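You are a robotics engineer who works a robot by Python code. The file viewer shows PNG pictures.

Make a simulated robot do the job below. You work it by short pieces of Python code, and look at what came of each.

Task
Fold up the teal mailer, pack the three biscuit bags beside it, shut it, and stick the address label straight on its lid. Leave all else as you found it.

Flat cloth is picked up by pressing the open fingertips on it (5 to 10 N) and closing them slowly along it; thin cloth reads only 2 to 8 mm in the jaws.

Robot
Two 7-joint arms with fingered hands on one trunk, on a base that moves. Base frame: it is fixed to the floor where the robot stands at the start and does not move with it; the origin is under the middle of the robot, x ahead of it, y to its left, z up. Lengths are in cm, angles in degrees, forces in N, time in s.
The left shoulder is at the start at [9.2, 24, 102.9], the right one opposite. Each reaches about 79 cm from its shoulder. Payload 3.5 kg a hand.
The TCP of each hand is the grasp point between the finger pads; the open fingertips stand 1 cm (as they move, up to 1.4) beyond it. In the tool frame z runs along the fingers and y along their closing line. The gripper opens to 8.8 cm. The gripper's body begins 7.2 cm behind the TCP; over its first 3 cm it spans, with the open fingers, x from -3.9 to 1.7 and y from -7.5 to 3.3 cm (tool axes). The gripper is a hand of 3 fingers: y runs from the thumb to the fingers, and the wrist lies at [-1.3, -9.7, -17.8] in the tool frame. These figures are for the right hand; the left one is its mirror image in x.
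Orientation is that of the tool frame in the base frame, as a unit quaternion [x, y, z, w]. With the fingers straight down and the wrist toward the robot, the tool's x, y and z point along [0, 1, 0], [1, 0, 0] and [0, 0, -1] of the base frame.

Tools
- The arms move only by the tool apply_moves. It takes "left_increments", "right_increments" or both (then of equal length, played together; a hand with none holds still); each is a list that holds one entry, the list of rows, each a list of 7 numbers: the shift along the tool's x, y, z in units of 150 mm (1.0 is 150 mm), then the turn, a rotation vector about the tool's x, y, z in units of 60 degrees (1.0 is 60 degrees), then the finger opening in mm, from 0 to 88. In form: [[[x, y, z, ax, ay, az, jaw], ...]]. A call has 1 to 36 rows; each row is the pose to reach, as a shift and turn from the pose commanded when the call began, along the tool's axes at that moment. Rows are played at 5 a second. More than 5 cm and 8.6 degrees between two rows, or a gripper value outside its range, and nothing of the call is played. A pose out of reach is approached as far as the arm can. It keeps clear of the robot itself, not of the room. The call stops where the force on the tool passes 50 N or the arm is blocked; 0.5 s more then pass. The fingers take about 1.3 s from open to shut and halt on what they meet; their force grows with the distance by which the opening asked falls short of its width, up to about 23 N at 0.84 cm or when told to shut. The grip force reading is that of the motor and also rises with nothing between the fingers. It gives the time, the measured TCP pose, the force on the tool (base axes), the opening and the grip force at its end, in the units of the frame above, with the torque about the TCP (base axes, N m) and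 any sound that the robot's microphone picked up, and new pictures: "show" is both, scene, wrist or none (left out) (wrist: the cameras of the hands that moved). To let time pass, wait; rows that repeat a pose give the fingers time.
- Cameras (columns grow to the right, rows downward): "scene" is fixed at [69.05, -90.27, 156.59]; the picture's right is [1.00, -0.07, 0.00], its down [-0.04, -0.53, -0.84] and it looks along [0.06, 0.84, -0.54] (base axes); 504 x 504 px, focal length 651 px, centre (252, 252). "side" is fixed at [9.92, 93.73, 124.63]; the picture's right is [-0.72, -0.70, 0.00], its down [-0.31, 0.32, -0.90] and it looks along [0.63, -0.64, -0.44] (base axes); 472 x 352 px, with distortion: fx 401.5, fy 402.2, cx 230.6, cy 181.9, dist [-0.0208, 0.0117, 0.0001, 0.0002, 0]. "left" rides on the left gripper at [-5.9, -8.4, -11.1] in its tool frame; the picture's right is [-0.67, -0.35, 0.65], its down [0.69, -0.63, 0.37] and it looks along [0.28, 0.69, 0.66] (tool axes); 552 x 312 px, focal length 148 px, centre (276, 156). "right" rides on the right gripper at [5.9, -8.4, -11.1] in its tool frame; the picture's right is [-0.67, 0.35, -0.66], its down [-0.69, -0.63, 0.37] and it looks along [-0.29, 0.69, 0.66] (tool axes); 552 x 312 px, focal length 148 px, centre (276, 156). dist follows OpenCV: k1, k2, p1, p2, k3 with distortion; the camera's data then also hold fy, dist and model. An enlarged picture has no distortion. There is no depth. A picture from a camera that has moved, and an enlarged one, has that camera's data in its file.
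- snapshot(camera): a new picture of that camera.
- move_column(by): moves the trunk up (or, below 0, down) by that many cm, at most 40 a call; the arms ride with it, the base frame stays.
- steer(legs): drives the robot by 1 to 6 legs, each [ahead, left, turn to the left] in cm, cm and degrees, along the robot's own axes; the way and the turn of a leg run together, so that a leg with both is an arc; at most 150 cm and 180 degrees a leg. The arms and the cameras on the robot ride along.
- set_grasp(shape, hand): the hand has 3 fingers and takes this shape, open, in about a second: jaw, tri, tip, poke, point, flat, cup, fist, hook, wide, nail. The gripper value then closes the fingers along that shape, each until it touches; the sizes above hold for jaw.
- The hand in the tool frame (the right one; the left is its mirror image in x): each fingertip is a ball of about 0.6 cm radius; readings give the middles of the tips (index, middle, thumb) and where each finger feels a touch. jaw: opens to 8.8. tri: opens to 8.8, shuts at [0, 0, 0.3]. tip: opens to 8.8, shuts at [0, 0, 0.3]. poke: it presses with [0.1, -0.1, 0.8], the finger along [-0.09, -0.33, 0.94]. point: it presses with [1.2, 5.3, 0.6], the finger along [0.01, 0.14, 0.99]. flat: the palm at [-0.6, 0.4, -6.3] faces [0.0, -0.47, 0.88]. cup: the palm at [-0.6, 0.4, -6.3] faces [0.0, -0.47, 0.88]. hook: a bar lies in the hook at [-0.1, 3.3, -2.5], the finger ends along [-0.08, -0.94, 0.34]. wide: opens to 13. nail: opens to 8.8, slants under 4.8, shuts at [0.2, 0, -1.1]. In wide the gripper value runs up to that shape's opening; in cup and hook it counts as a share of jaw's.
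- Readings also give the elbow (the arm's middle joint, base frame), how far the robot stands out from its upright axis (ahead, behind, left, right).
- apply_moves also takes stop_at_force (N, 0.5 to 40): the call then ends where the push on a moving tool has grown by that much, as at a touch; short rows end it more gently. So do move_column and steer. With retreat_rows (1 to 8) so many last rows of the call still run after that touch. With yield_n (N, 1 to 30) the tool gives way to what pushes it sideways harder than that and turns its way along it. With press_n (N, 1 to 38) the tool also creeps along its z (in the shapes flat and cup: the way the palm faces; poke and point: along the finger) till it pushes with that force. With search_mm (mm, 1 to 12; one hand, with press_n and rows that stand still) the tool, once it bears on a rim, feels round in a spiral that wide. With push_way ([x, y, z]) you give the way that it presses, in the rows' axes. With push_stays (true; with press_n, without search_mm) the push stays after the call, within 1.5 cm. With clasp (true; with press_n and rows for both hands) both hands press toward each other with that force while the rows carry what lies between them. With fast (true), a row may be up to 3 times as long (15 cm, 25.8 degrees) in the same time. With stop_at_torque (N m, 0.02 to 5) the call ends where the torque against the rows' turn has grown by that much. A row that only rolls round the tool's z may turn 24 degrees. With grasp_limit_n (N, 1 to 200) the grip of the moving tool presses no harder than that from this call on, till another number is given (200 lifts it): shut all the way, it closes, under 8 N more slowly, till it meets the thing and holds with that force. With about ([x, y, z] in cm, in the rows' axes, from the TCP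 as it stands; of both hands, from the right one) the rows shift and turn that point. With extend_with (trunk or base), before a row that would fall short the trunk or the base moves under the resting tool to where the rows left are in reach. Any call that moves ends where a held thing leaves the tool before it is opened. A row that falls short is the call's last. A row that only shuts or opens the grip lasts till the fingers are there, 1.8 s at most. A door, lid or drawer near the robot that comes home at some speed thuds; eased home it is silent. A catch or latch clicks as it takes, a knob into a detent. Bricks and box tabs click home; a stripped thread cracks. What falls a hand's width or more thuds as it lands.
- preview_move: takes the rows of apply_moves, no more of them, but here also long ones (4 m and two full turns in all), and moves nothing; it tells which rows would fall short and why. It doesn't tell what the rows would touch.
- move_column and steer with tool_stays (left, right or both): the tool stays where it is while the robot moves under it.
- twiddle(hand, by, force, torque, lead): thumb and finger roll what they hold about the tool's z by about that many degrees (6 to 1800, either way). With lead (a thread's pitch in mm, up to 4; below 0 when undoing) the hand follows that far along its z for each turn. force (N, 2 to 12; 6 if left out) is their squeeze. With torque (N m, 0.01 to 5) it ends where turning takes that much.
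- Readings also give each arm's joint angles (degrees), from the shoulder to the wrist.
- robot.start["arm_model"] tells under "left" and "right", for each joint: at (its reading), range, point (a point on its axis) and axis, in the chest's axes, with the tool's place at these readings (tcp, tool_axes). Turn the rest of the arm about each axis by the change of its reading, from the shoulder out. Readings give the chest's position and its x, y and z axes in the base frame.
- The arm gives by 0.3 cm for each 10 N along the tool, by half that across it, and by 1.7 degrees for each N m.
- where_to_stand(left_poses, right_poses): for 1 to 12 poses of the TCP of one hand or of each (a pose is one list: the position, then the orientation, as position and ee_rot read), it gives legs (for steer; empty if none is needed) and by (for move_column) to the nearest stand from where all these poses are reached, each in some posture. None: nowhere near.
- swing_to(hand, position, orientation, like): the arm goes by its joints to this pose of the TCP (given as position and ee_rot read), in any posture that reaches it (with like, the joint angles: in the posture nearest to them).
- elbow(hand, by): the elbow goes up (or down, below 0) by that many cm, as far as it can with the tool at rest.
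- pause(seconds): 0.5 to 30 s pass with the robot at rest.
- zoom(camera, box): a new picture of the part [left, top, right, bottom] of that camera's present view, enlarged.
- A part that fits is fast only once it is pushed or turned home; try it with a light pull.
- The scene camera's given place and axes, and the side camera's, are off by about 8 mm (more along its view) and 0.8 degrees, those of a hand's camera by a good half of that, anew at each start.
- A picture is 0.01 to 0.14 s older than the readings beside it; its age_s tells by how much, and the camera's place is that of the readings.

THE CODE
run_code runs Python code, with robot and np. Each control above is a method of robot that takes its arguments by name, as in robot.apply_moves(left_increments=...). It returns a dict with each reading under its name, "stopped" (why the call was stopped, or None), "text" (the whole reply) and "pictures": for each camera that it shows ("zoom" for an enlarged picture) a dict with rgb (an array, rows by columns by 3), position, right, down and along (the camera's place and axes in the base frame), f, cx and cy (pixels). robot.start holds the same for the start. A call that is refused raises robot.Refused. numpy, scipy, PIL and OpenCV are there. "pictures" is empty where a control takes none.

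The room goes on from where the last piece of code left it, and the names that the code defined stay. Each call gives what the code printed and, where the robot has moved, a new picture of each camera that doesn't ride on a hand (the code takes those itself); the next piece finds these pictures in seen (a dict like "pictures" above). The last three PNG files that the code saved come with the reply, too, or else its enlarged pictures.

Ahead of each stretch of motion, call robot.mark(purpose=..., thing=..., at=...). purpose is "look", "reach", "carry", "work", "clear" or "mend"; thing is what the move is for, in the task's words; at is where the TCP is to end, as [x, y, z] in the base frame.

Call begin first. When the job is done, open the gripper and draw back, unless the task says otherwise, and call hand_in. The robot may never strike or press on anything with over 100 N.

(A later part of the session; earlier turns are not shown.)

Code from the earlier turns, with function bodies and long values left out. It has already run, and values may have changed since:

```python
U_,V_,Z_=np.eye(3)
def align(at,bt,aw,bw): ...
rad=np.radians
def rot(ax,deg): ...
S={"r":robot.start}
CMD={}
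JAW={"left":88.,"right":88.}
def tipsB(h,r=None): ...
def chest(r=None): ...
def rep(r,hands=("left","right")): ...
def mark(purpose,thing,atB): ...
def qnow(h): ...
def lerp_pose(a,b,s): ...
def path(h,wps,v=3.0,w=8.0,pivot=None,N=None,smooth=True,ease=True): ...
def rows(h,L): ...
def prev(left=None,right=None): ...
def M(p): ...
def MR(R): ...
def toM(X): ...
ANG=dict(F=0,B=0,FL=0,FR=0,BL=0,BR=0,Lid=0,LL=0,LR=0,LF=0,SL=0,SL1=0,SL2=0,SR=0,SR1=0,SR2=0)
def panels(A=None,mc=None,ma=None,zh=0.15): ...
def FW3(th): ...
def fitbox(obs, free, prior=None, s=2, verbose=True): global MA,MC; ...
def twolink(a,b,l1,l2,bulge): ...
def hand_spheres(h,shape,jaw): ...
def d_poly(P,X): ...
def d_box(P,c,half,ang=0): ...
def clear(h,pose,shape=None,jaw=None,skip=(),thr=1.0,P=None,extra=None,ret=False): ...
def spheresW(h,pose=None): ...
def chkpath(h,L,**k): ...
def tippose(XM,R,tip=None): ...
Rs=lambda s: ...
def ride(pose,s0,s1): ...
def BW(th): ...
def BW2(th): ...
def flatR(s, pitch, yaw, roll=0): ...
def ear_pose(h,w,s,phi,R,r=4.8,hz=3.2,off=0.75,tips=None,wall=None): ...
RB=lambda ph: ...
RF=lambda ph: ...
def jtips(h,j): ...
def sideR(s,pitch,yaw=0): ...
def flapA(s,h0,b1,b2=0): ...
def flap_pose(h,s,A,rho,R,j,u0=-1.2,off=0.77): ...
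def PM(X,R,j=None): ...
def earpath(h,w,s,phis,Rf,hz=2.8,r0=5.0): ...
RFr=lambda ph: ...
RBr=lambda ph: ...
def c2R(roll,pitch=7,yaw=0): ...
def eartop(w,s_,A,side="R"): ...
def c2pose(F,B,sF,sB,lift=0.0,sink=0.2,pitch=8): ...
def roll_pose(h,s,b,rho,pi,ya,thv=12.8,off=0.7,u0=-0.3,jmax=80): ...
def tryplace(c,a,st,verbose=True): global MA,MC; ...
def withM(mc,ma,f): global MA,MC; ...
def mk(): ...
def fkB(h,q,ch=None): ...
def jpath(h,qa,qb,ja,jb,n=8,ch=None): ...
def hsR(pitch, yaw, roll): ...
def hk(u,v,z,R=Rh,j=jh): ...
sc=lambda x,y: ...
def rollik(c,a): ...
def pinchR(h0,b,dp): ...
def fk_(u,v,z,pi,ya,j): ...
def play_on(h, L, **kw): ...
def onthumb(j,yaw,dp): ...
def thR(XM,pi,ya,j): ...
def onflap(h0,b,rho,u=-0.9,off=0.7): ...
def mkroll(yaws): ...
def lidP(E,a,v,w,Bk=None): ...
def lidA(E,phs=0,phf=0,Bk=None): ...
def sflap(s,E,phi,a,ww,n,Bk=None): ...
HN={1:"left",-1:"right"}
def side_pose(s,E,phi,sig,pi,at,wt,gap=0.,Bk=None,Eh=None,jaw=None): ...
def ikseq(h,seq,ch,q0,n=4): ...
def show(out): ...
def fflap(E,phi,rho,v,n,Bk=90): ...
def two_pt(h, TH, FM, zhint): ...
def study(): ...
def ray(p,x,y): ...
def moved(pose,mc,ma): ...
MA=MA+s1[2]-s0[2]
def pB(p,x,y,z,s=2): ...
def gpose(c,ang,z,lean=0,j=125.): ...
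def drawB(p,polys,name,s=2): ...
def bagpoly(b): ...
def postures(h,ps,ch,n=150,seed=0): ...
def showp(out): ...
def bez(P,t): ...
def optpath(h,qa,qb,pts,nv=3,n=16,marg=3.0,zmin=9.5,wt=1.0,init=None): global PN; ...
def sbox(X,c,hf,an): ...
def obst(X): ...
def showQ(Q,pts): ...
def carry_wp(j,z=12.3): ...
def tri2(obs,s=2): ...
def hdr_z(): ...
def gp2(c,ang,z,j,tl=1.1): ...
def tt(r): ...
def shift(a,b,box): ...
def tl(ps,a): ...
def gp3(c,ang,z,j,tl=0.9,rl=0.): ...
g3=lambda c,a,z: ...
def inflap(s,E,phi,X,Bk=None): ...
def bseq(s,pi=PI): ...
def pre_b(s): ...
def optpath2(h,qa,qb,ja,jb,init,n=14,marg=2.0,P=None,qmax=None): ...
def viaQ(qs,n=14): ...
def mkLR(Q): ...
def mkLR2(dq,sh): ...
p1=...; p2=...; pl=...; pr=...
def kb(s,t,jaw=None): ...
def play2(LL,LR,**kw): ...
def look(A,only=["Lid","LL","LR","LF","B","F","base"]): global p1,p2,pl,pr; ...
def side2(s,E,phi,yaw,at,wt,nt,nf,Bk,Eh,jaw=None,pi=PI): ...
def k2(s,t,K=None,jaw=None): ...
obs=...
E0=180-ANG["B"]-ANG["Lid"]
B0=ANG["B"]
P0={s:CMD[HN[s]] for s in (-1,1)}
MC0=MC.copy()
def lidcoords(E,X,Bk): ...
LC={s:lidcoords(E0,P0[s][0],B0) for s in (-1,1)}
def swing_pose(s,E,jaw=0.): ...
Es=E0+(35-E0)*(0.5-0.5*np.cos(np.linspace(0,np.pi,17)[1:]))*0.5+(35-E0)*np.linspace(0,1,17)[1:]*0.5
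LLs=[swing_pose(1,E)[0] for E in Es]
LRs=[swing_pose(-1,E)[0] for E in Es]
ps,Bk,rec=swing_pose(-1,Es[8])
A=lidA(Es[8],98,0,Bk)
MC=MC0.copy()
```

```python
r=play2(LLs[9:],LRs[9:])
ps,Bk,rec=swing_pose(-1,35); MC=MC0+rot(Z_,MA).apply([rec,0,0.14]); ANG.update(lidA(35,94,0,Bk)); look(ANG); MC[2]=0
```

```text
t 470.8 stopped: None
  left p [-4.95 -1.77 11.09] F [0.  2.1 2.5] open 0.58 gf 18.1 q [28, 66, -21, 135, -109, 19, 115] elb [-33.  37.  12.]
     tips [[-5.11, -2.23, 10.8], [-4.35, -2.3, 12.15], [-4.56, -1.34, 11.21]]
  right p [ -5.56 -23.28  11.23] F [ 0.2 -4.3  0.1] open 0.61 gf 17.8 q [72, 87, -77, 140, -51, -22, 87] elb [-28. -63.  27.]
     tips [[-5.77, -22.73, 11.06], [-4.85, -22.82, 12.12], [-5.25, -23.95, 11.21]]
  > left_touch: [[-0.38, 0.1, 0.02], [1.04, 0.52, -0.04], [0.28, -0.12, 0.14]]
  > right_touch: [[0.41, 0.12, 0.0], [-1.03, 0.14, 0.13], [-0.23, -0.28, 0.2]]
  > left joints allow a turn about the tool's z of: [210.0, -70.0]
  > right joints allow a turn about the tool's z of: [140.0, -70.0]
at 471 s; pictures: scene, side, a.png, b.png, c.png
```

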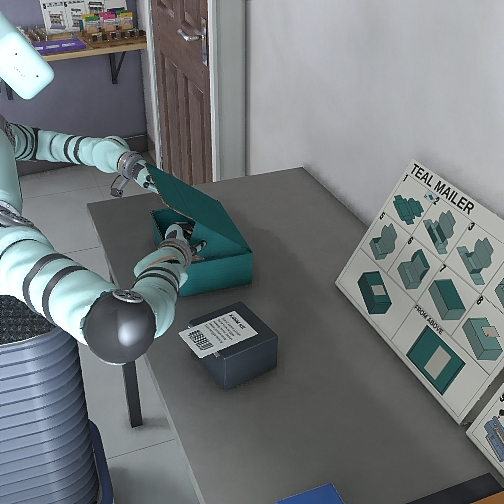

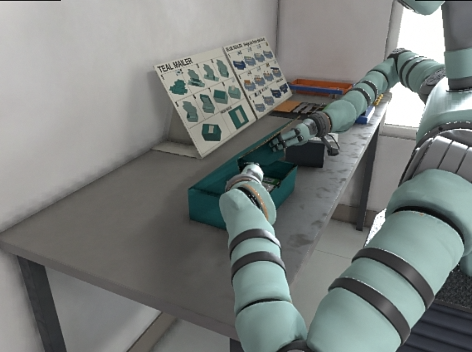

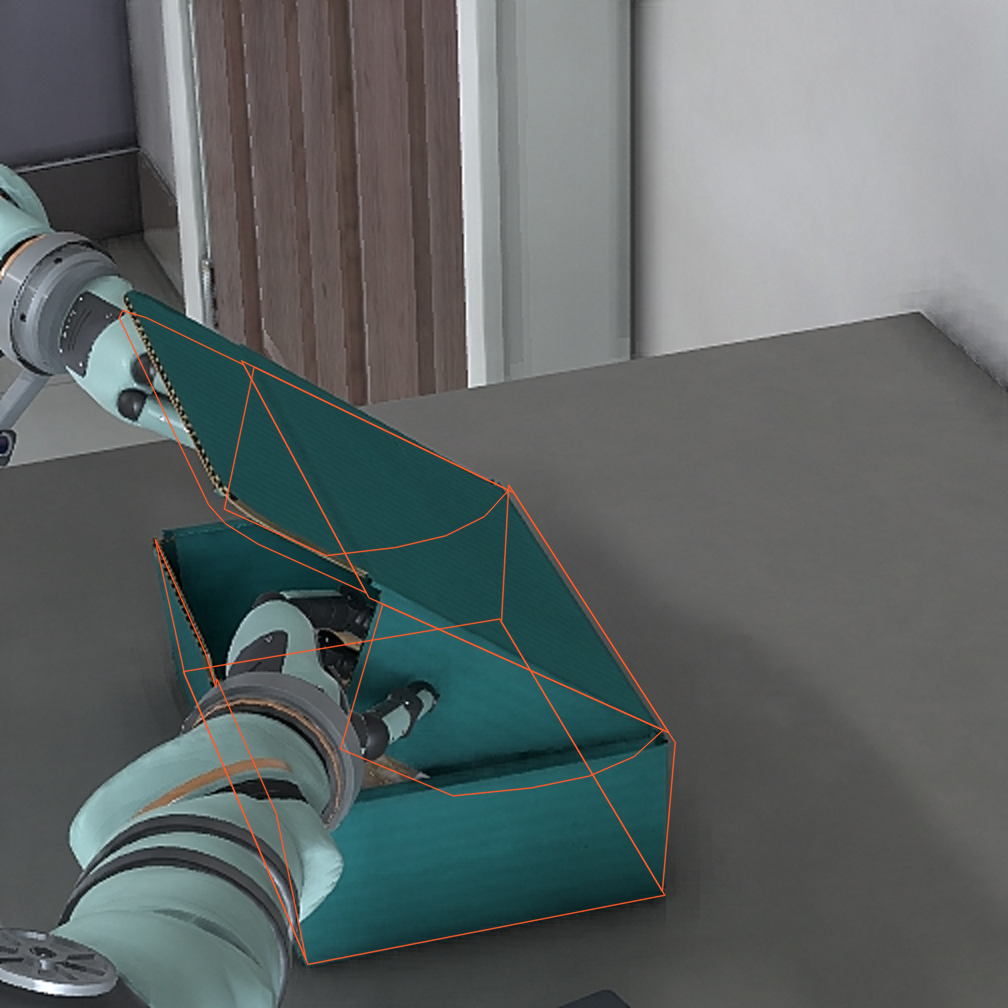

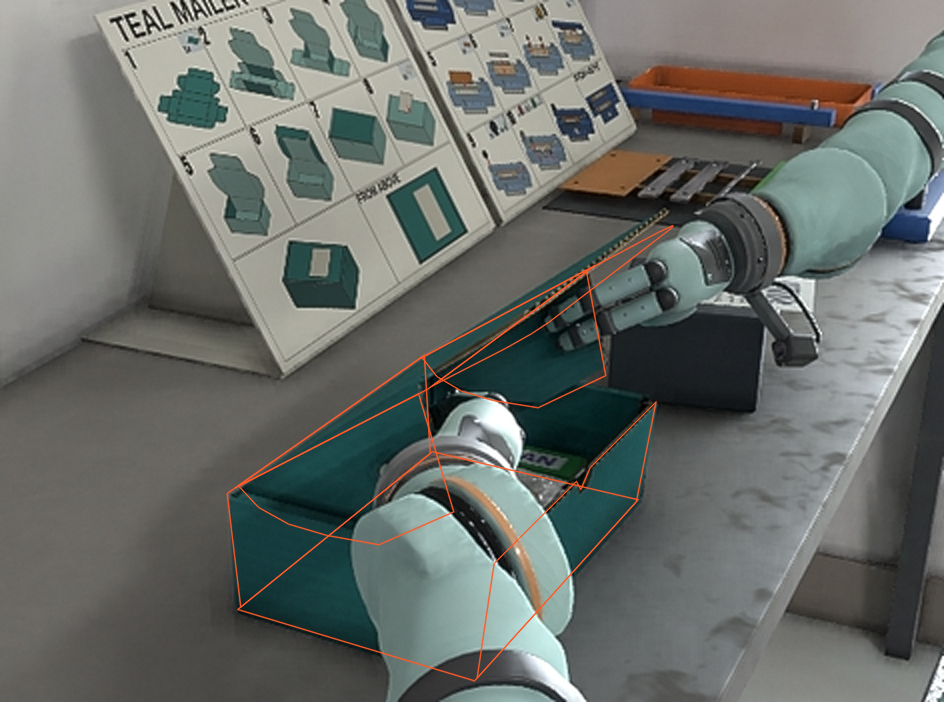

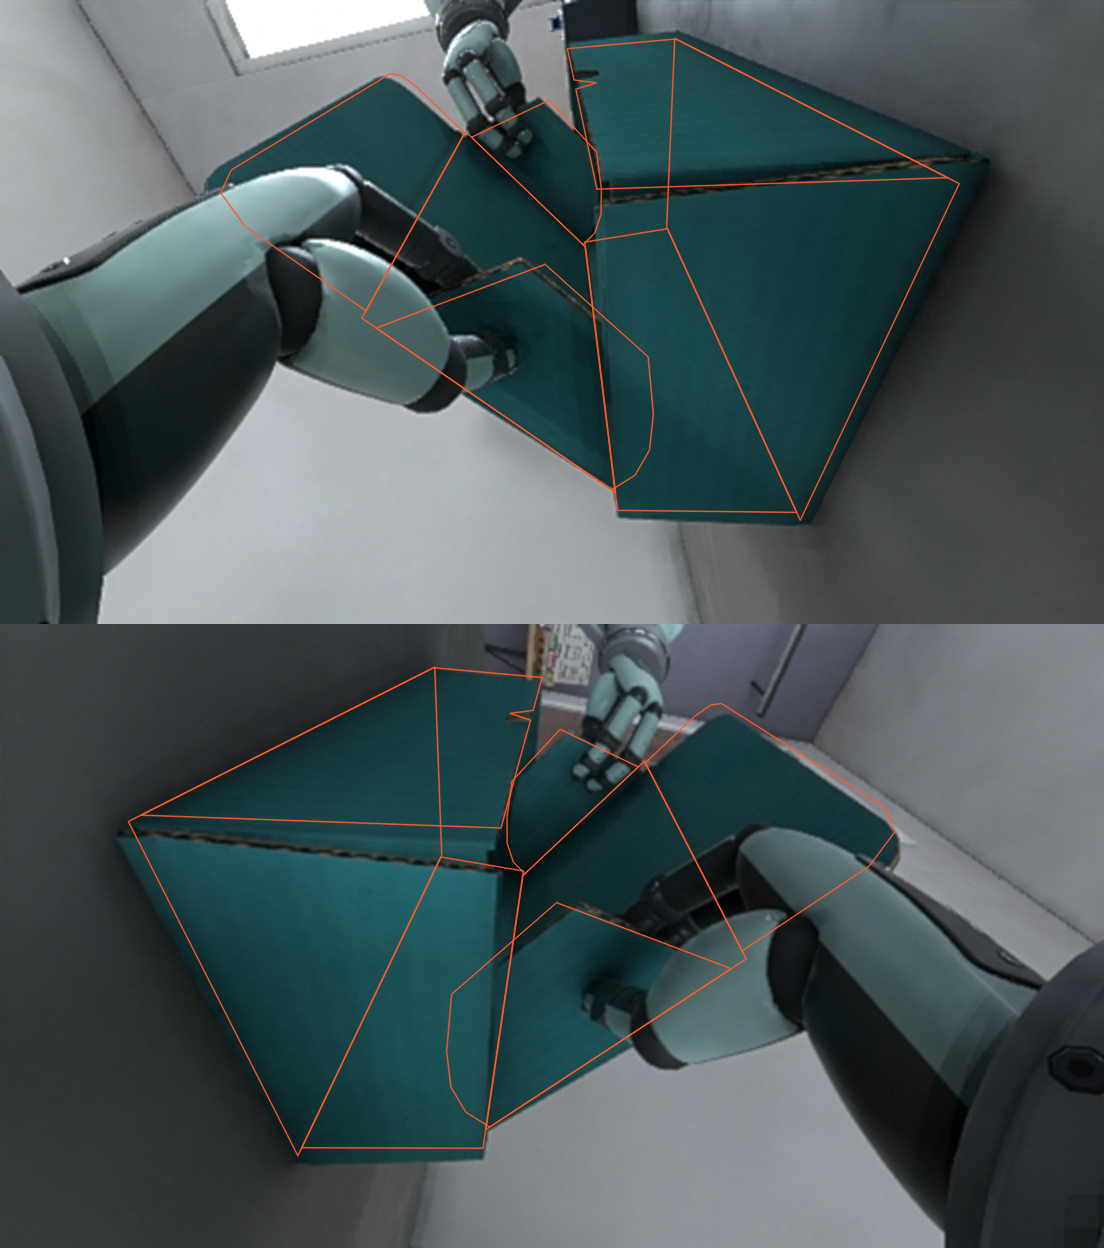

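```python
MC[2]=0.14
obs=[(p1,664,895,"SR",7.75,-12),(p1,664,740,"SR",7.75,-19.3),(p1,306,964,"SR",-7.75,-12),(p1,157,540,"F",-14.9,11.7),(p1,127,296,"LF",36.45,8.7),(p1,215,478,"LF",36.45,-8.7),(p1,375,583,"Lid",29.75,-10.9),(p1,252,347,"Lid",29.75,10.9),(p1,510,487,"B",14.85,11.7),
(p2,667,211,"LF",36.45,-8.7),(p2,651,401,"F",-14.9,-11.7),(p2,238,610,"SL",7.75,12),(p2,229,493,"B",14.85,11.7),(pl,522,261,"LL",26.9,17.3),(pl,539,99,"LR",26.9,-17.3),(pl,598,73,"F",-13.9,0),(pr,563,107,"LL",26.9,17.3),(pr,580,279,"LR",26.9,-17.3)]
fitbox(obs,["u","v","a","B","Lid","LL","LR","F","LF"]); MC[2]=0
E0=180-ANG["B"]-ANG["Lid"]; B0=ANG["B"]; print(E0)
for s,n in ((-1,"LR"),(1,"LL")):
    h=HN[s]; print(h,lidcoords(E0,tipsB(h,S["r"]),B0).round(2).tolist())
def front_pose(s,E,phi,rt,vt,rf,pi,nt=0.65,nf=0.55,Bk=None,psi=0.):
    # thumb under the flap at rt, the lower finger on top of it at rf; pi = lean of the jaw line inward
    h=HN[s]; Bk=B0 if Bk is None else Bk; TH=fflap(E,phi,rt,s*vt,-nt,Bk); no=fflap(E,phi,0,0,1,Bk)-fflap(E,phi,0,0,0,Bk); n=nf+0.6
    for it in range(6):
        FM=fflap(E,phi,rf,s*vt,n,Bk); FM=FM-s*V_*np.linalg.norm(FM-TH)*np.tan(rad(pi))
        ps=two_pt(h,TH,FM,-s*V_-no*np.tan(rad(psi))); T=toM(ps[0]+ps[1].apply(jtips(h,ps[2])))
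        n+=nf-((T[:2]-fflap(E,phi,0,0,0,Bk))@no).min()
    return ps
def two_pt(h,TH,FM,zhint):
    d=np.linalg.norm(FM-TH); j=float(np.clip((d-1.27)*10,0,88)); T=jtips(h,j); dt=T[:2].mean(0)-T[2]
    return (lambda R:(M(TH)-R.apply(T[2]),R,j))(MR(align(dt,[0,0,1.],FM-TH,np.asarray(zhint,float))))
def infront(E,phi,X,Bk=None):
    Bk=B0 if Bk is None else Bk; X=toM(X); o=fflap(E,phi,0,0,0,Bk); A=np.array([fflap(E,phi,*e,Bk)-o for e in np.eye(3)]); return (X-o)@A.T
for pi in (25,40):
  for s in (-1,1):
    h=HN[s]; sq=[]; print(h,pi)
    for E,phi,rt in ((E0,0,0.9),(E0+2,25,1.0),(E0+5,50,1.3),(E0+8,70,1.7),(E0+10,85,2.0)):
        ps=front_pose(s,E,phi,rt,9.2,5.4,pi); sq.append(ps)
        if s<0: print(phi,round(ps[2]),infront(E,phi,ps[0]+ps[1].apply(jtips(h,ps[2]))).round(1).tolist(),clear(h,ps,P=panels(lidA(E,91,phi,B0)),thr=0.5))
    show(ikseq(h,sq,chest(),qnow(h)))
```

```text
{'u': np.float64(-3.0), 'v': np.float64(-12.78), 'a': np.float64(-1.67), 'B': np.float64(86.47), 'Lid': np.float64(55.83), 'LL': np.float64(95.61), 'LR': np.float64(92.8), 'F': np.float64(84.25), 'LF': np.float64(-0.56)} res cm [0.05 0.3  0.21 0.1  0.09 0.2  0.05 0.22 0.2  0.12 0.36 0.09 0.06 0.12
 0.13 0.45 0.44 0.08]
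37.69648414915049
right [[10.58, -10.03, 3.53], [10.5, -10.08, 2.13], [10.23, -11.22, 3.07]]
left [[10.37, 10.49, 3.69], [10.59, 10.44, 2.17], [10.2, 11.39, 3.05]]
right 25
0 41 [[5.6, -7.0, 0.6], [5.2, -6.9, 1.9], [0.9, -9.2, -0.6]] {'Lid': ('thumb', 0.3), 'LF': ('thumb', -0.3)}
25 40 [[5.6, -7.0, 0.6], [5.2, -6.9, 1.9], [1.0, -9.2, -0.7]] {'Lid': ('thumb', 0.4), 'LF': ('thumb', -0.3)}
50 37 [[5.6, -7.2, 0.6], [5.1, -7.0, 1.9], [1.3, -9.2, -0.6]] {'LF': ('thumb', -0.3)}
70 33 [[5.7, -7.3, 0.6], [5.1, -7.2, 1.8], [1.7, -9.2, -0.6]] {'LF': ('thumb', -0.3), 'LR': ('thumb', 0.4)}
85 30 [[5.7, -7.5, 0.6], [5.1, -7.3, 1.8], [2.0, -9.2, -0.7]] {'LF': ('thumb', -0.3), 'LR': ('thumb', 0.0)}
    0 [ 127   75 -136  119 -106  -77  172] e 9.89 elb [-22. -57.  38.]
    1 [ 132   72 -143  119 -106  -79  172] e 1.85 elb [-22. -55.  40.]
    2 [ 122   78 -129  120 -122  -68  162] e 0.0 elb [-23. -58.  36.]
    3 [ 117   80 -123  120 -130  -63  151] e 0.0 elb [-23. -59.  35.]
    4 [ 114   80 -119  119 -134  -60  142] e 0.0 elb [-23. -59.  35.]
left 25
    0 [ 40  52 -15 114 -49  65  60] e 0.0 elb [-28.  32.   9.]
    1 [ 39  52 -14 115 -54  70  39] e 0.0 elb [-28.  32.   8.]
    2 [ 39  53 -14 115 -58  74  19] e 0.0 elb [-28.  32.   9.]
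    3 [ 40  54 -16 115 -60  75   4] e 0.0 elb [-28.  33.   9.]
    4 [ 40  56 -17 114 -61  75  -8] e 0.0 elb [-28.  33.  10.]
right 40
0 51 [[5.6, -5.2, 0.6], [5.2, -5.1, 1.9], [0.9, -9.2, -0.6]] {'Lid': ('thumbtip', 0.3), 'LF': ('thumb', -0.5)}
25 50 [[5.7, -5.3, 0.6], [5.1, -5.1, 1.9], [1.0, -9.2, -0.7]] {'Lid': ('thumbtip', 0.4), 'LF': ('thumb', -0.5)}
50 46 [[5.7, -5.5, 0.6], [5.1, -5.4, 1.8], [1.3, -9.2, -0.6]] {'LF': ('thumb', -0.5)}
70 41 [[5.7, -5.8, 0.6], [5.1, -5.7, 1.8], [1.7, -9.2, -0.6]] {'LF': ('thumb', -0.4)}
85 38 [[5.7, -6.0, 0.6], [5.1, -5.9, 1.8], [2.0, -9.2, -0.7]] {'LF': ('thumb', -0.4), 'LR': ('thumb', 0.4)}
    0 [ 46  65 -22 126 -54  42  83] e 0.0 elb [-28. -61.  15.]
    1 [ 41  64 -20 130 -58  41  63] e 0.0 elb [-29. -62.  13.]
    2 [ 36  62 -18 131 -62  41  42] e 0.0 elb [-31. -61.  11.]
    3 [ 34  60 -17 130 -64  43  25] e 0.0 elb [-31. -61.  10.]
    4 [ 33  58 -17 129 -65  44  11] e 0.0 elb [-32. -60.   9.]
left 40
    0 [ 45  63 -19 123 -56  50  79] e 0.0 elb [-27.  35.  14.]
    1 [ 39  62 -16 127 -59  49  58] e 0.0 elb [-29.  35.  12.]
    2 [ 35  59 -14 128 -62  50  37] e 0.0 elb [-30.  35.  10.]
    3 [ 33  57 -14 127 -63  51  20] e 0.0 elb [-31.  34.   9.]
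    4 [ 32  56 -15 126 -64  52   6] e 0.0 elb [-31.  34.   9.]
at 471 s; pictures: none, as the robot has not moved
```

```python
def cage(E,phi,rt=3.8,af=12.3,nfg=0.7,vt=-1.5,dv=2.5,yaw=55,Bk=85.,nt=0.65):
    TH=fflap(E,phi,rt,vt,nt,Bk); FM=lidP(E,af,vt+dv,-nfg,Bk)
    zh=np.array([np.sin(rad(yaw)),np.cos(rad(yaw)),-0.9])
    return two_pt("right",TH,FM,zh)
def desc(ps):
    R=rot(Z_,-MA)*ps[1]; w=R.apply([-1.3,-9.7,-17.8]); return toM(ps[0]).round(1),"wrist",(toM(ps[0])+w).round(0),"j",round(ps[2])
qA=np.array([33,58,-17,129,-65,44,11.])
for yaw,dv in ((40,3.5),(60,2),(90,0)):
    print("yaw",yaw); sq=[front_pose(-1,E0+10,85,2.0,9.2,5.4,35)]
    for E,phi in ((46,45),(44,75),(40,102),(20,102)):
        ps=cage(E,phi,yaw=yaw,dv=dv); sq.append(ps); print(desc(ps),clear("right",ps,P=panels(lidA(E,91,phi,85)),thr=0.3))
    show(ikseq("right",sq,chest(),qA,n=10))
```

```text
yaw 40
(array([-2.8,  0.3, 18. ]), 'wrist', array([ -2., -11.,  35.]), 'j', 61) {'Lid': ('middletip', -0.2), 'LF': ('thumbtip', -0.1)}
(array([-3.1,  0.3, 16.6]), 'wrist', array([ -8., -11.,  33.]), 'j', 56) {'Lid': ('indextip', -0.2), 'LF': ('thumbtip', -0.1)}
(array([-3.2,  0.3, 15.1]), 'wrist', array([-12., -13.,  28.]), 'j', 50) {'Lid': ('indextip', -0.3), 'LF': ('thumbtip', -0.1)}
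(array([-5.1,  0.2, 10.7]), 'wrist', array([-16., -14.,  20.]), 'j', 50) {'Lid': ('indextip', -0.2), 'LF': ('thumbtip', -0.1)}
    0 [ 35  59 -18 125 -60  51   4] e 0.0 elb [-31. -60.  10.]
    1 [ 134   59 -105  110  134  -43   61] e 0.0 elb [-18. -49.  42.]
    2 [114  63 -81 124  91 -55  88] e 0.0 elb [-17. -52.  36.]
    3 [ 96  61 -67 134  63 -64  93] e 0.0 elb [-16. -54.  28.]
    4 [ 68  55 -58 141  31 -65  86] e 0.0 elb [-19. -55.  16.]
yaw 60
(array([-2.8, -0.4, 18. ]), 'wrist', array([-5., -9., 36.]), 'j', 55) {'Lid': ('middletip', -0.1), 'LF': ('thumbtip', -0.1)}
(array([-3.1, -0.4, 16.6]), 'wrist', array([-11.,  -9.,  33.]), 'j', 50) {'Lid': ('indextip', -0.1), 'LF': ('thumbtip', -0.1)}
(array([-3.2, -0.4, 15.1]), 'wrist', array([-16., -10.,  28.]), 'j', 43) {'Lid': ('indextip', -0.2), 'LF': ('thumbtip', -0.1)}
(array([-5.2, -0.5, 10.7]), 'wrist', array([-21., -11.,  18.]), 'j', 43) {'Lid': ('indextip', -0.2), 'LF': ('thumbtip', -0.1)}
    0 [ 35  59 -18 125 -60  51   4] e 0.0 elb [-31. -60.  10.]
    1 [113  57 -73 112 117 -79  97] e 0.0 elb [-15. -49.  35.]
    2 [109  57 -71 127  91 -83 111] e 0.0 elb [-15. -50.  33.]
    3 [ 97  54 -68 138  65 -95 118] e 0.0 elb [-14. -50.  28.]
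    4 [ 46  30 -46 144  22 -96  76] e 0.2 elb [-25. -47.   2.]
yaw 90
(array([-2.7, -1.4, 17.9]), 'wrist', array([-6., -3., 38.]), 'j', 52) {'Lid': ('indextip', -0.1), 'LF': ('thumbtip', -0.1)}
(array([-3.1, -1.4, 16.6]), 'wrist', array([-13.,  -3.,  34.]), 'j', 47) {'Lid': ('indextip', -0.1), 'LF': ('thumbtip', -0.1)}
(array([-3.2, -1.4, 15.1]), 'wrist', array([-19.,  -3.,  28.]), 'j', 39) {'Lid': ('indextip', -0.1), 'LF': ('thumbtip', -0.1)}
(array([-5.1, -1.4, 10.7]), 'wrist', array([-24.,  -3.,  17.]), 'j', 39) {'Lid': ('indextip', -0.1), 'LF': ('thumbtip', -0.1)}
    0 [ 35  59 -18 125 -60  51   4] e 0.0 elb [-31. -60.  10.]
    1 [ 114   45  -69  107  126 -115  125] e 0.0 elb [-13. -44.  35.]
    2 [ 125   47  -84  123  105 -104  137] e 0.0 elb [-15. -44.  39.]
    3 [ 128   41  -94  134   89 -118  162] e 0.0 elb [-14. -40.  40.]
    4 [ 147   13 -123  136   90 -126  172] e 12.75 elb [-19. -24.  44.]
at 471 s; pictures: none, as the robot has not moved
```

```python
PF=35; PSI=-8
def to_straddle(s):
    h=HN[s]; p,R=CMD[h]; e=rad(E0); Rm=rot(Z_,MA); da=Rm.apply([-np.cos(e),0,np.sin(e)]); dw=Rm.apply([-np.sin(e),0,-np.cos(e)]); dv=Rm.apply(V_)*s
    st=front_pose(s,E0,0,1.0,9.2,5.3,PF,nt=1.25,nf=1.0,psi=PSI); pre=(st[0]+dv*6.3+dw*0.1,st[1],st[2])
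    Rmid=lambda t: lerp_pose((p,R,0.),pre,t)[1]
    return [(p+dv*0.2,R,8.),(p+dv*0.25+da*0.3,R,15.),(p+da*2.6+dv*0.35+dw*0.3,R,15.),(p+da*4.9+dv*1.3+dw*0.5,Rmid(0.15),17.),(p+da*6.3+dv*3.9-dw*0.6,Rmid(0.55),30.),pre,st]
PN=panels(lidA(E0,92,0,B0)); TS={}
for s in (-1,1):
    h=HN[s]; w=to_straddle(s); c=CMD[h]; j=JAW[h]; CMD[h]=w[1][:2]; JAW[h]=15.
    L=w[:2]+path(h,w[2:],v=1.7,w=5.5); CMD[h]=c; JAW[h]=j; TS[s]=L; print(h,len(L)); chkpath(h,L,P=PN,thr=0.45)
    fold=[front_pose(s,E0+phi*0.05,phi,1.0+phi*0.01,9.2,5.3,PF,psi=PSI) for phi in (0,20,40,60,80,95)]
    print(robot.preview_move(**{h+"_increments":[rows(h,L+fold)]})["text"].split("\n")[0][:250])
    for ps,phi in zip(fold,(0,20,40,60,80,95)): print("  ",phi,round(ps[2]),clear(h,ps,P=panels(lidA(E0+phi*0.05,91,phi,B0)),thr=1.5))
```

```text
right 16
   row 0 {'LR': ('thumbtip', -0.1)}
   row 1 {'LR': ('thumbtip', 0.3)}
   row 2 {'LR': ('thumbtip', 0.3)}
   row 3 {'LR': ('middletip', 0.4)}
   row 12 {'LF': ('indextip', 0.2)}
   row 13 {'LF': ('indextip', 0.2)}
   row 14 {'LF': ('indextip', 0.2)}
   row 15 {'LF': ('thumb', 0.2)}
every row is in reach
   0 45 {'Lid': ('thumbtip', 0.4), 'LF': ('thumb', -0.2), 'LR': ('thumb', 1.4)}
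   20 42 {'Lid': ('thumbtip', 0.6), 'LF': ('thumb', -0.2), 'LR': ('thumb', 1.4)}
   40 40 {'Lid': ('thumbtip', 0.8), 'LF': ('thumb', -0.3), 'LR': ('thumb', 1.2)}
   60 38 {'Lid': ('thumbtip', 1.0), 'LF': ('thumb', -0.3), 'LR': ('thumb', 0.9)}
   80 36 {'Lid': ('thumbtip', 1.1), 'LF': ('thumb', -0.3), 'LR': ('thumb', 0.2), 'printer': ('wrist', 1.0)}
   95 34 {'Lid': ('thumbtip', 1.1), 'LF': ('thumb', -0.3), 'LR': ('thumb', -0.4), 'printer': ('wrist', 0.0), 'label': ('wrist', 1.3)}
left 16
   row 0 {'LL': ('middletip', -0.2)}
   row 1 {'LL': ('middletip', 0.0)}
   row 2 {'LL': ('middletip', 0.0)}
   row 3 {'LL': ('middletip', -0.1)}
   row 12 {'LF': ('indextip', 0.2)}
   row 13 {'LF': ('indextip', 0.2)}
   row 14 {'LF': ('indextip', 0.2)}
   row 15 {'LF': ('thumb', 0.2)}
every row is in reach
   0 45 {'Lid': ('thumbtip', 0.4), 'LF': ('thumb', -0.2), 'LL': ('thumb', 1.4)}
   20 42 {'Lid': ('thumbtip', 0.6), 'LF': ('thumb', -0.2), 'LL': ('thumb', 1.4)}
   40 40 {'Lid': ('thumbtip', 0.8), 'LF': ('thumb', -0.3), 'LL': ('thumb', 1.2)}
   60 38 {'Lid': ('thumbtip', 1.0), 'LF': ('thumb', -0.3), 'LL': ('thumb', 0.9)}
   80 36 {'Lid': ('thumbtip', 1.1), 'LF': ('thumb', -0.3), 'LL': ('thumb', 0.2)}
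   95 34 {'Lid': ('thumbtip', 1.1), 'LF': ('thumb', -0.3), 'LL': ('thumb', -0.4)}
at 471 s; pictures: scene, side
```

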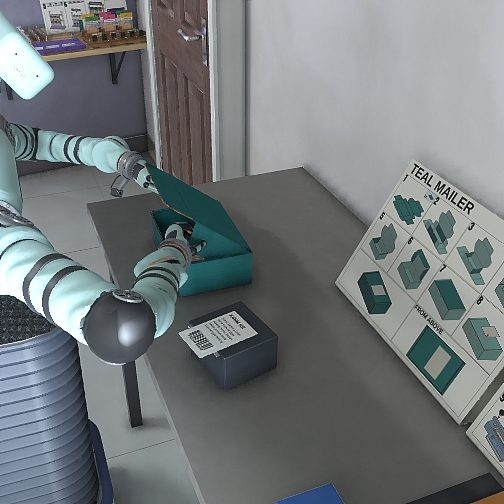

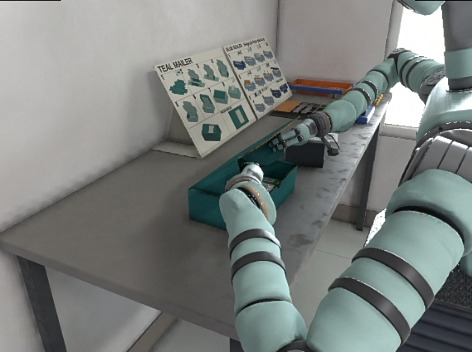

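```python
PF=28
def foldpose(s,phi):
    return front_pose(s,E0+phi*0.09,phi,1.0+phi*0.012,9.1,5.3,PF,nt=0.6,nf=0.35,psi=np.interp(phi,[0,90],[-8,-3]))
for s in (-1,1):
    h=HN[s]; w=to_straddle(s); c=CMD[h]; j=JAW[h]; CMD[h]=w[1][:2]; JAW[h]=15.
    L=w[:2]+path(h,w[2:],v=1.8,w=6); CMD[h]=c; JAW[h]=j; TS[s]=L; print(h,len(L)); chkpath(h,L[4:],P=PN,thr=0.3)
    phis=(0,20,40,60,75,88); fold=[foldpose(s,phi) for phi in phis]
    t=robot.preview_move(**{h+"_increments":[rows(h,L+fold)]})["text"]; print(t.split("\n")[0][:250])
    if s<0:
        ok=t.startswith("every")
        for ps,phi in zip(fold,phis): print("  ",phi,round(ps[2]),clear(h,ps,P=panels(lidA(E0+phi*0.09,91,phi,B0)),thr=3,skip=("Lid","LF")))
if ok:
    mark("reach","mailer's front flap",TS[-1][-1][0])
    r=play_on("right",TS[-1]); rep(r); print(infront(E0,0,tipsB("right",r)).round(2)); look(lidA(E0,92,0,B0))
```

```text
right 16
   row 9 {'LF': ('indextip', 0.2)}
   row 10 {'LF': ('indextip', 0.2)}
   row 11 {'LF': ('indextip', 0.2)}
every row is in reach
   0 39 {'LR': ('thumb', 1.3)}
   20 37 {'LR': ('thumb', 1.3)}
   40 34 {'LR': ('thumb', 1.1)}
   60 32 {'LR': ('thumb', 0.8), 'printer': ('cam', 2.3)}
   75 30 {'LR': ('thumb', 0.4), 'printer': ('cam', 1.9)}
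   88 28 {'LR': ('thumb', -0.1), 'printer': ('cam', 1.8)}
left 16
   row 9 {'LF': ('indextip', 0.2)}
   row 10 {'LF': ('indextip', 0.2)}
   row 11 {'LF': ('indextip', 0.2)}
every row is in reach
t 475.0 stopped: None
  left p [-4.97 -1.89 11.02] F [0.6 0.2 2.7] open 0.5 gf 17.8 q [28, 66, -22, 135, -109, 18, 114] elb [-33.  37.  12.]
     tips [[-5.13, -2.34, 10.74], [-4.46, -2.58, 11.97], [-4.58, -1.43, 11.02]]
  right p [ -9.57 -20.57  18.74] F [-0.8  1.4 -1. ] open 4.53 gf 0.1 q [36, 60, -19, 125, -38, 40, 70] elb [-30. -60.  11.]
     tips [[-10.78, -18.88, 20.73], [-9.56, -19.12, 21.33], [-8.68, -21.8, 16.19]]
  > left_touch: [[-0.34, 0.06, -0.04], [0.91, 0.52, 0.06], [0.22, -0.19, 0.23]]
  > right_touch: [-, -, [-0.49, -3.1, -1.36]]
  > right joints allow a turn about the tool's z of: [50.0, -180.0]
[[ 5.64 -6.32  0.99]
 [ 5.04 -6.53  2.22]
 [ 1.14 -9.18 -1.27]]
at 475 s; pictures: scene, side, a.png, b.png, c.png
```

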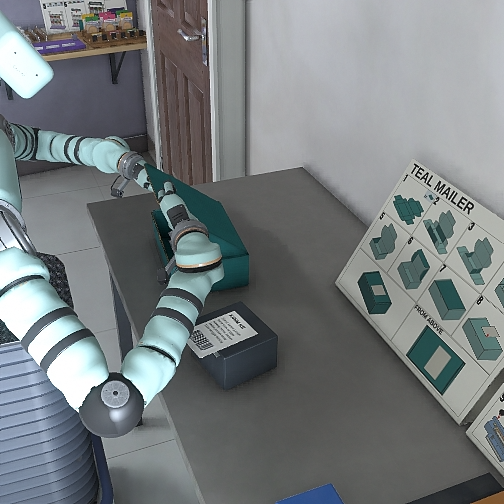

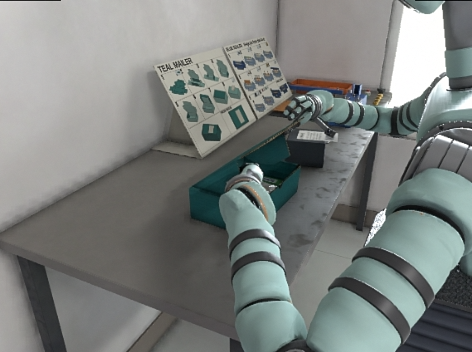

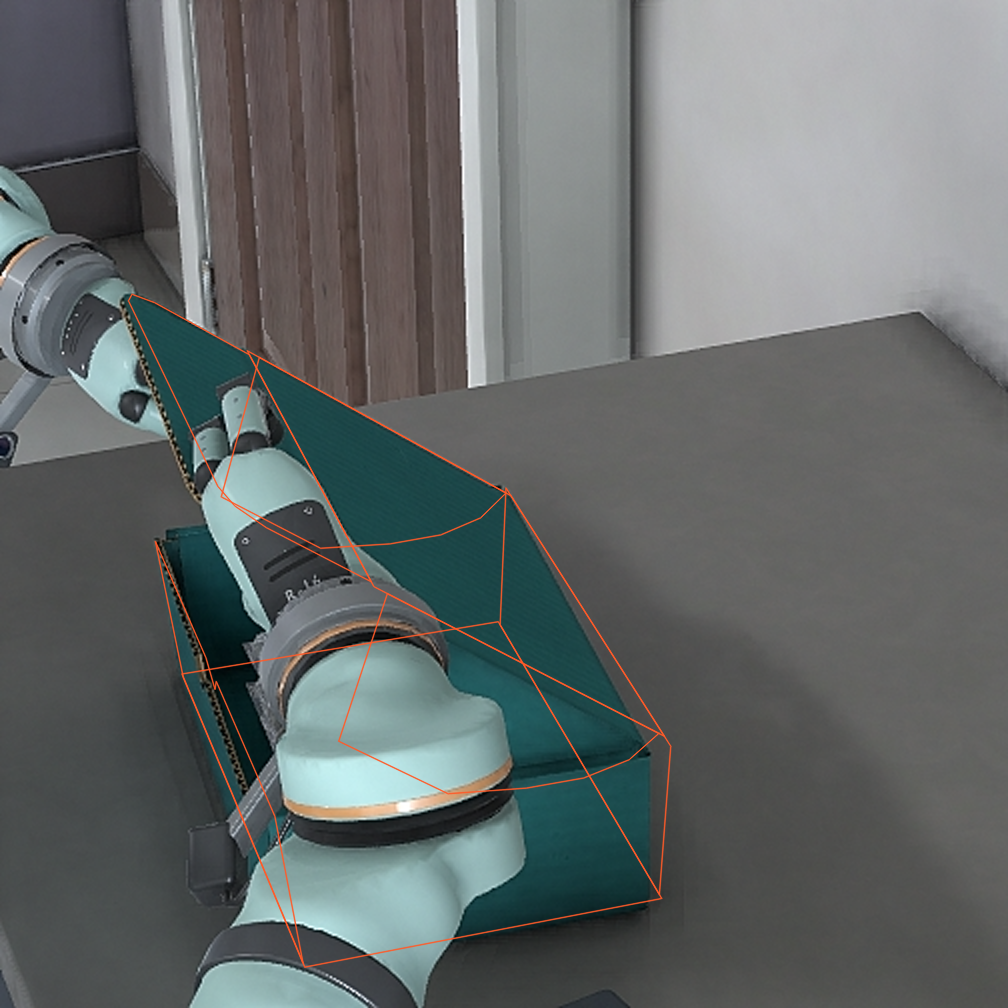

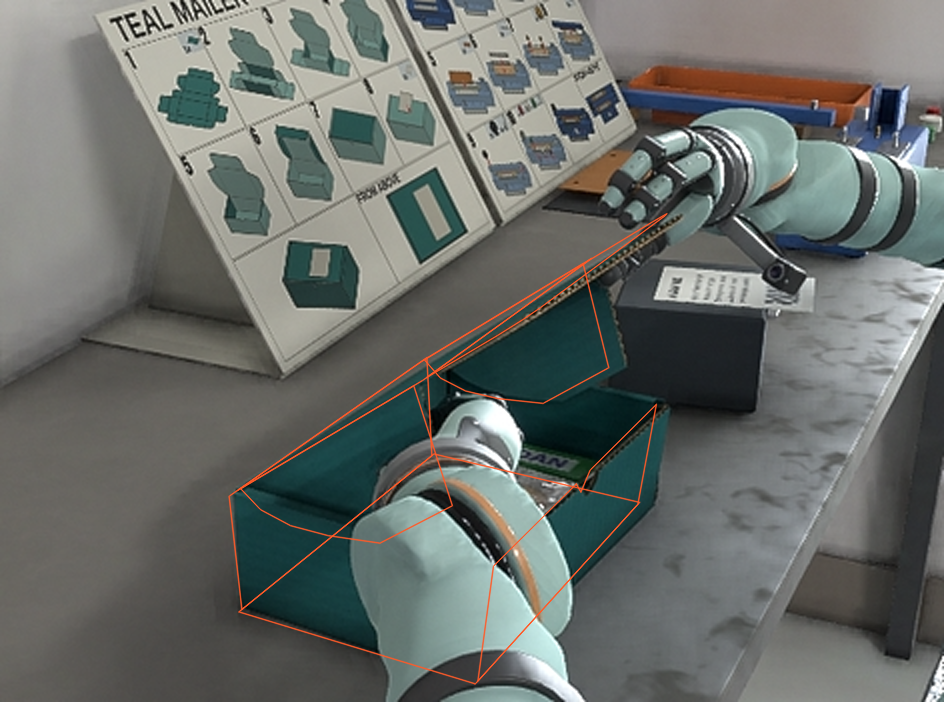

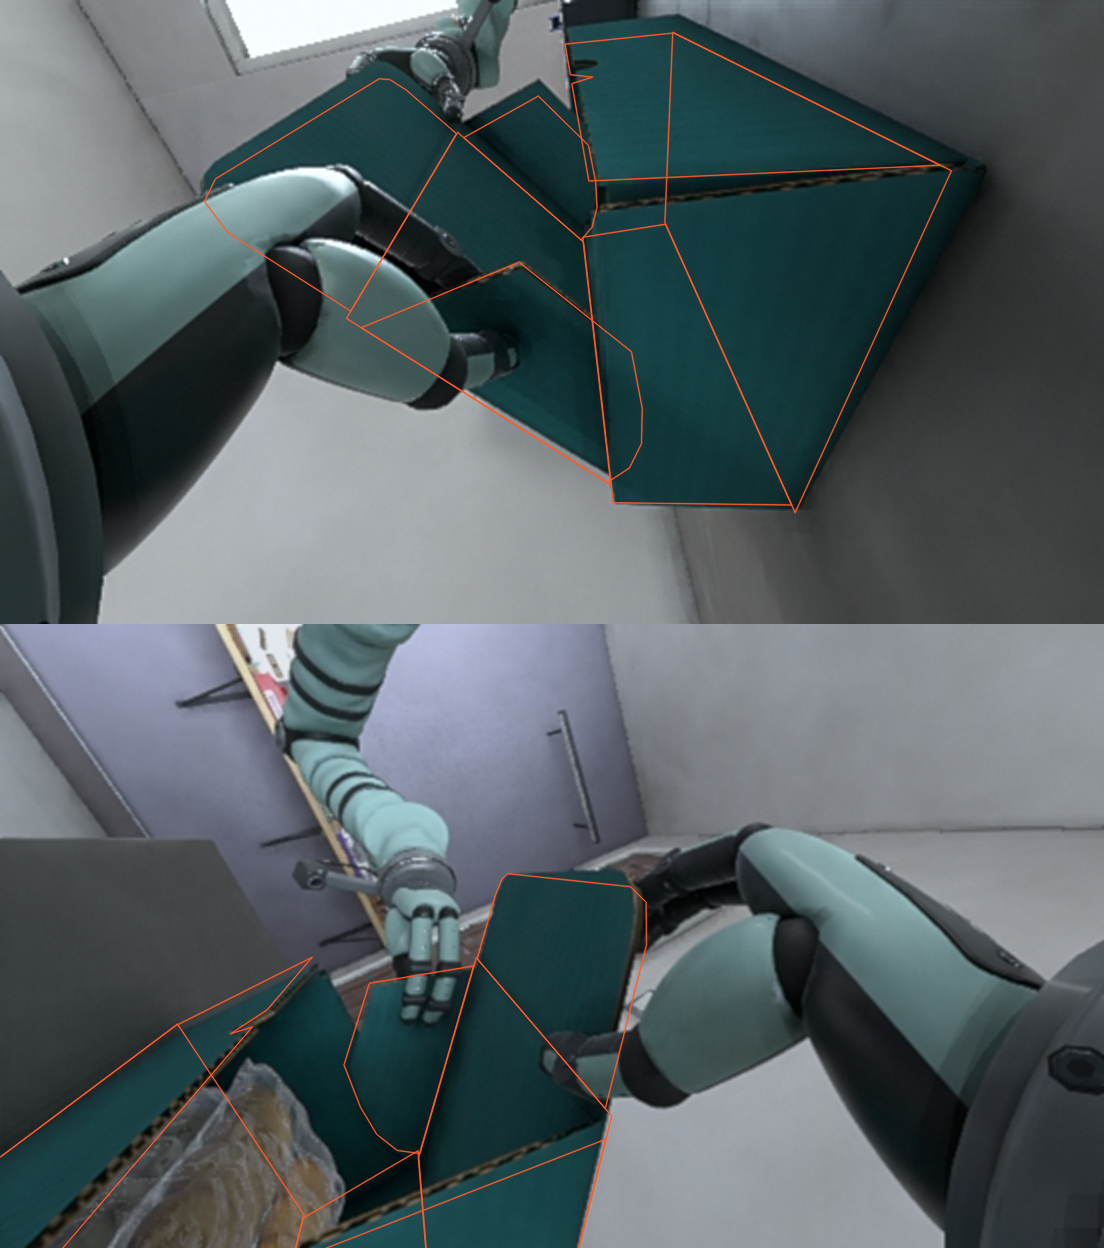

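```python
MC[2]=0.14
obs=[(p1,648,909,"SR",7.75,-12),(p1,649,753,"SR",7.75,-19.3),(p1,158,541,"F",-14.9,11.7),(p1,128,297,"LF",36.45,8.7),(p1,503,487,"B",14.85,11.7),
(p2,677,219,"LF",36.45,-8.7),(p2,669,409,"F",-14.9,-11.7),(p2,627,365,"LR",26.9,-17.3),(p2,241,611,"SL",7.75,12),(p2,232,492,"B",14.85,11.7),(pl,520,263,"LL",26.9,17.3),(pl,539,80,"LR",26.9,-17.3),(pl,597,64,"F",-13.9,0),(pr,370,360,"LL",26.9,17.3),(pr,316,340,"F",-14.9,11.7)]
fitbox(obs,["u","v","a","B","Lid","LL","LR","F","LF"]); look(ANG); MC[2]=0
E0=180-ANG["B"]-ANG["Lid"]; B0=ANG["B"]; print(E0); print(infront(E0,0,tipsB("right",S["r"])).round(2)); print(lidcoords(E0,tipsB("left",S["r"]),B0).round(2))
```

```text
{'u': np.float64(-3.44), 'v': np.float64(-12.86), 'a': np.float64(-3.98), 'B': np.float64(86.34), 'Lid': np.float64(56.78), 'LL': np.float64(92.67), 'LR': np.float64(82.47), 'F': np.float64(84.77), 'LF': np.float64(-2.04)} res cm [0.19 0.13 0.25 0.14 0.32 0.1  0.19 0.05 0.31 0.08 0.02 0.14 0.46 0.12
 0.47]
36.87906531256046
[[ 5.09 -6.51  1.69]
 [ 4.46 -6.67  2.91]
 [ 0.52 -9.28 -0.56]]
[[10.4  10.38  3.61]
 [10.58 10.18  2.22]
 [10.18 11.33  3.09]]
at 475 s; pictures: a.png, b.png, c.png
```

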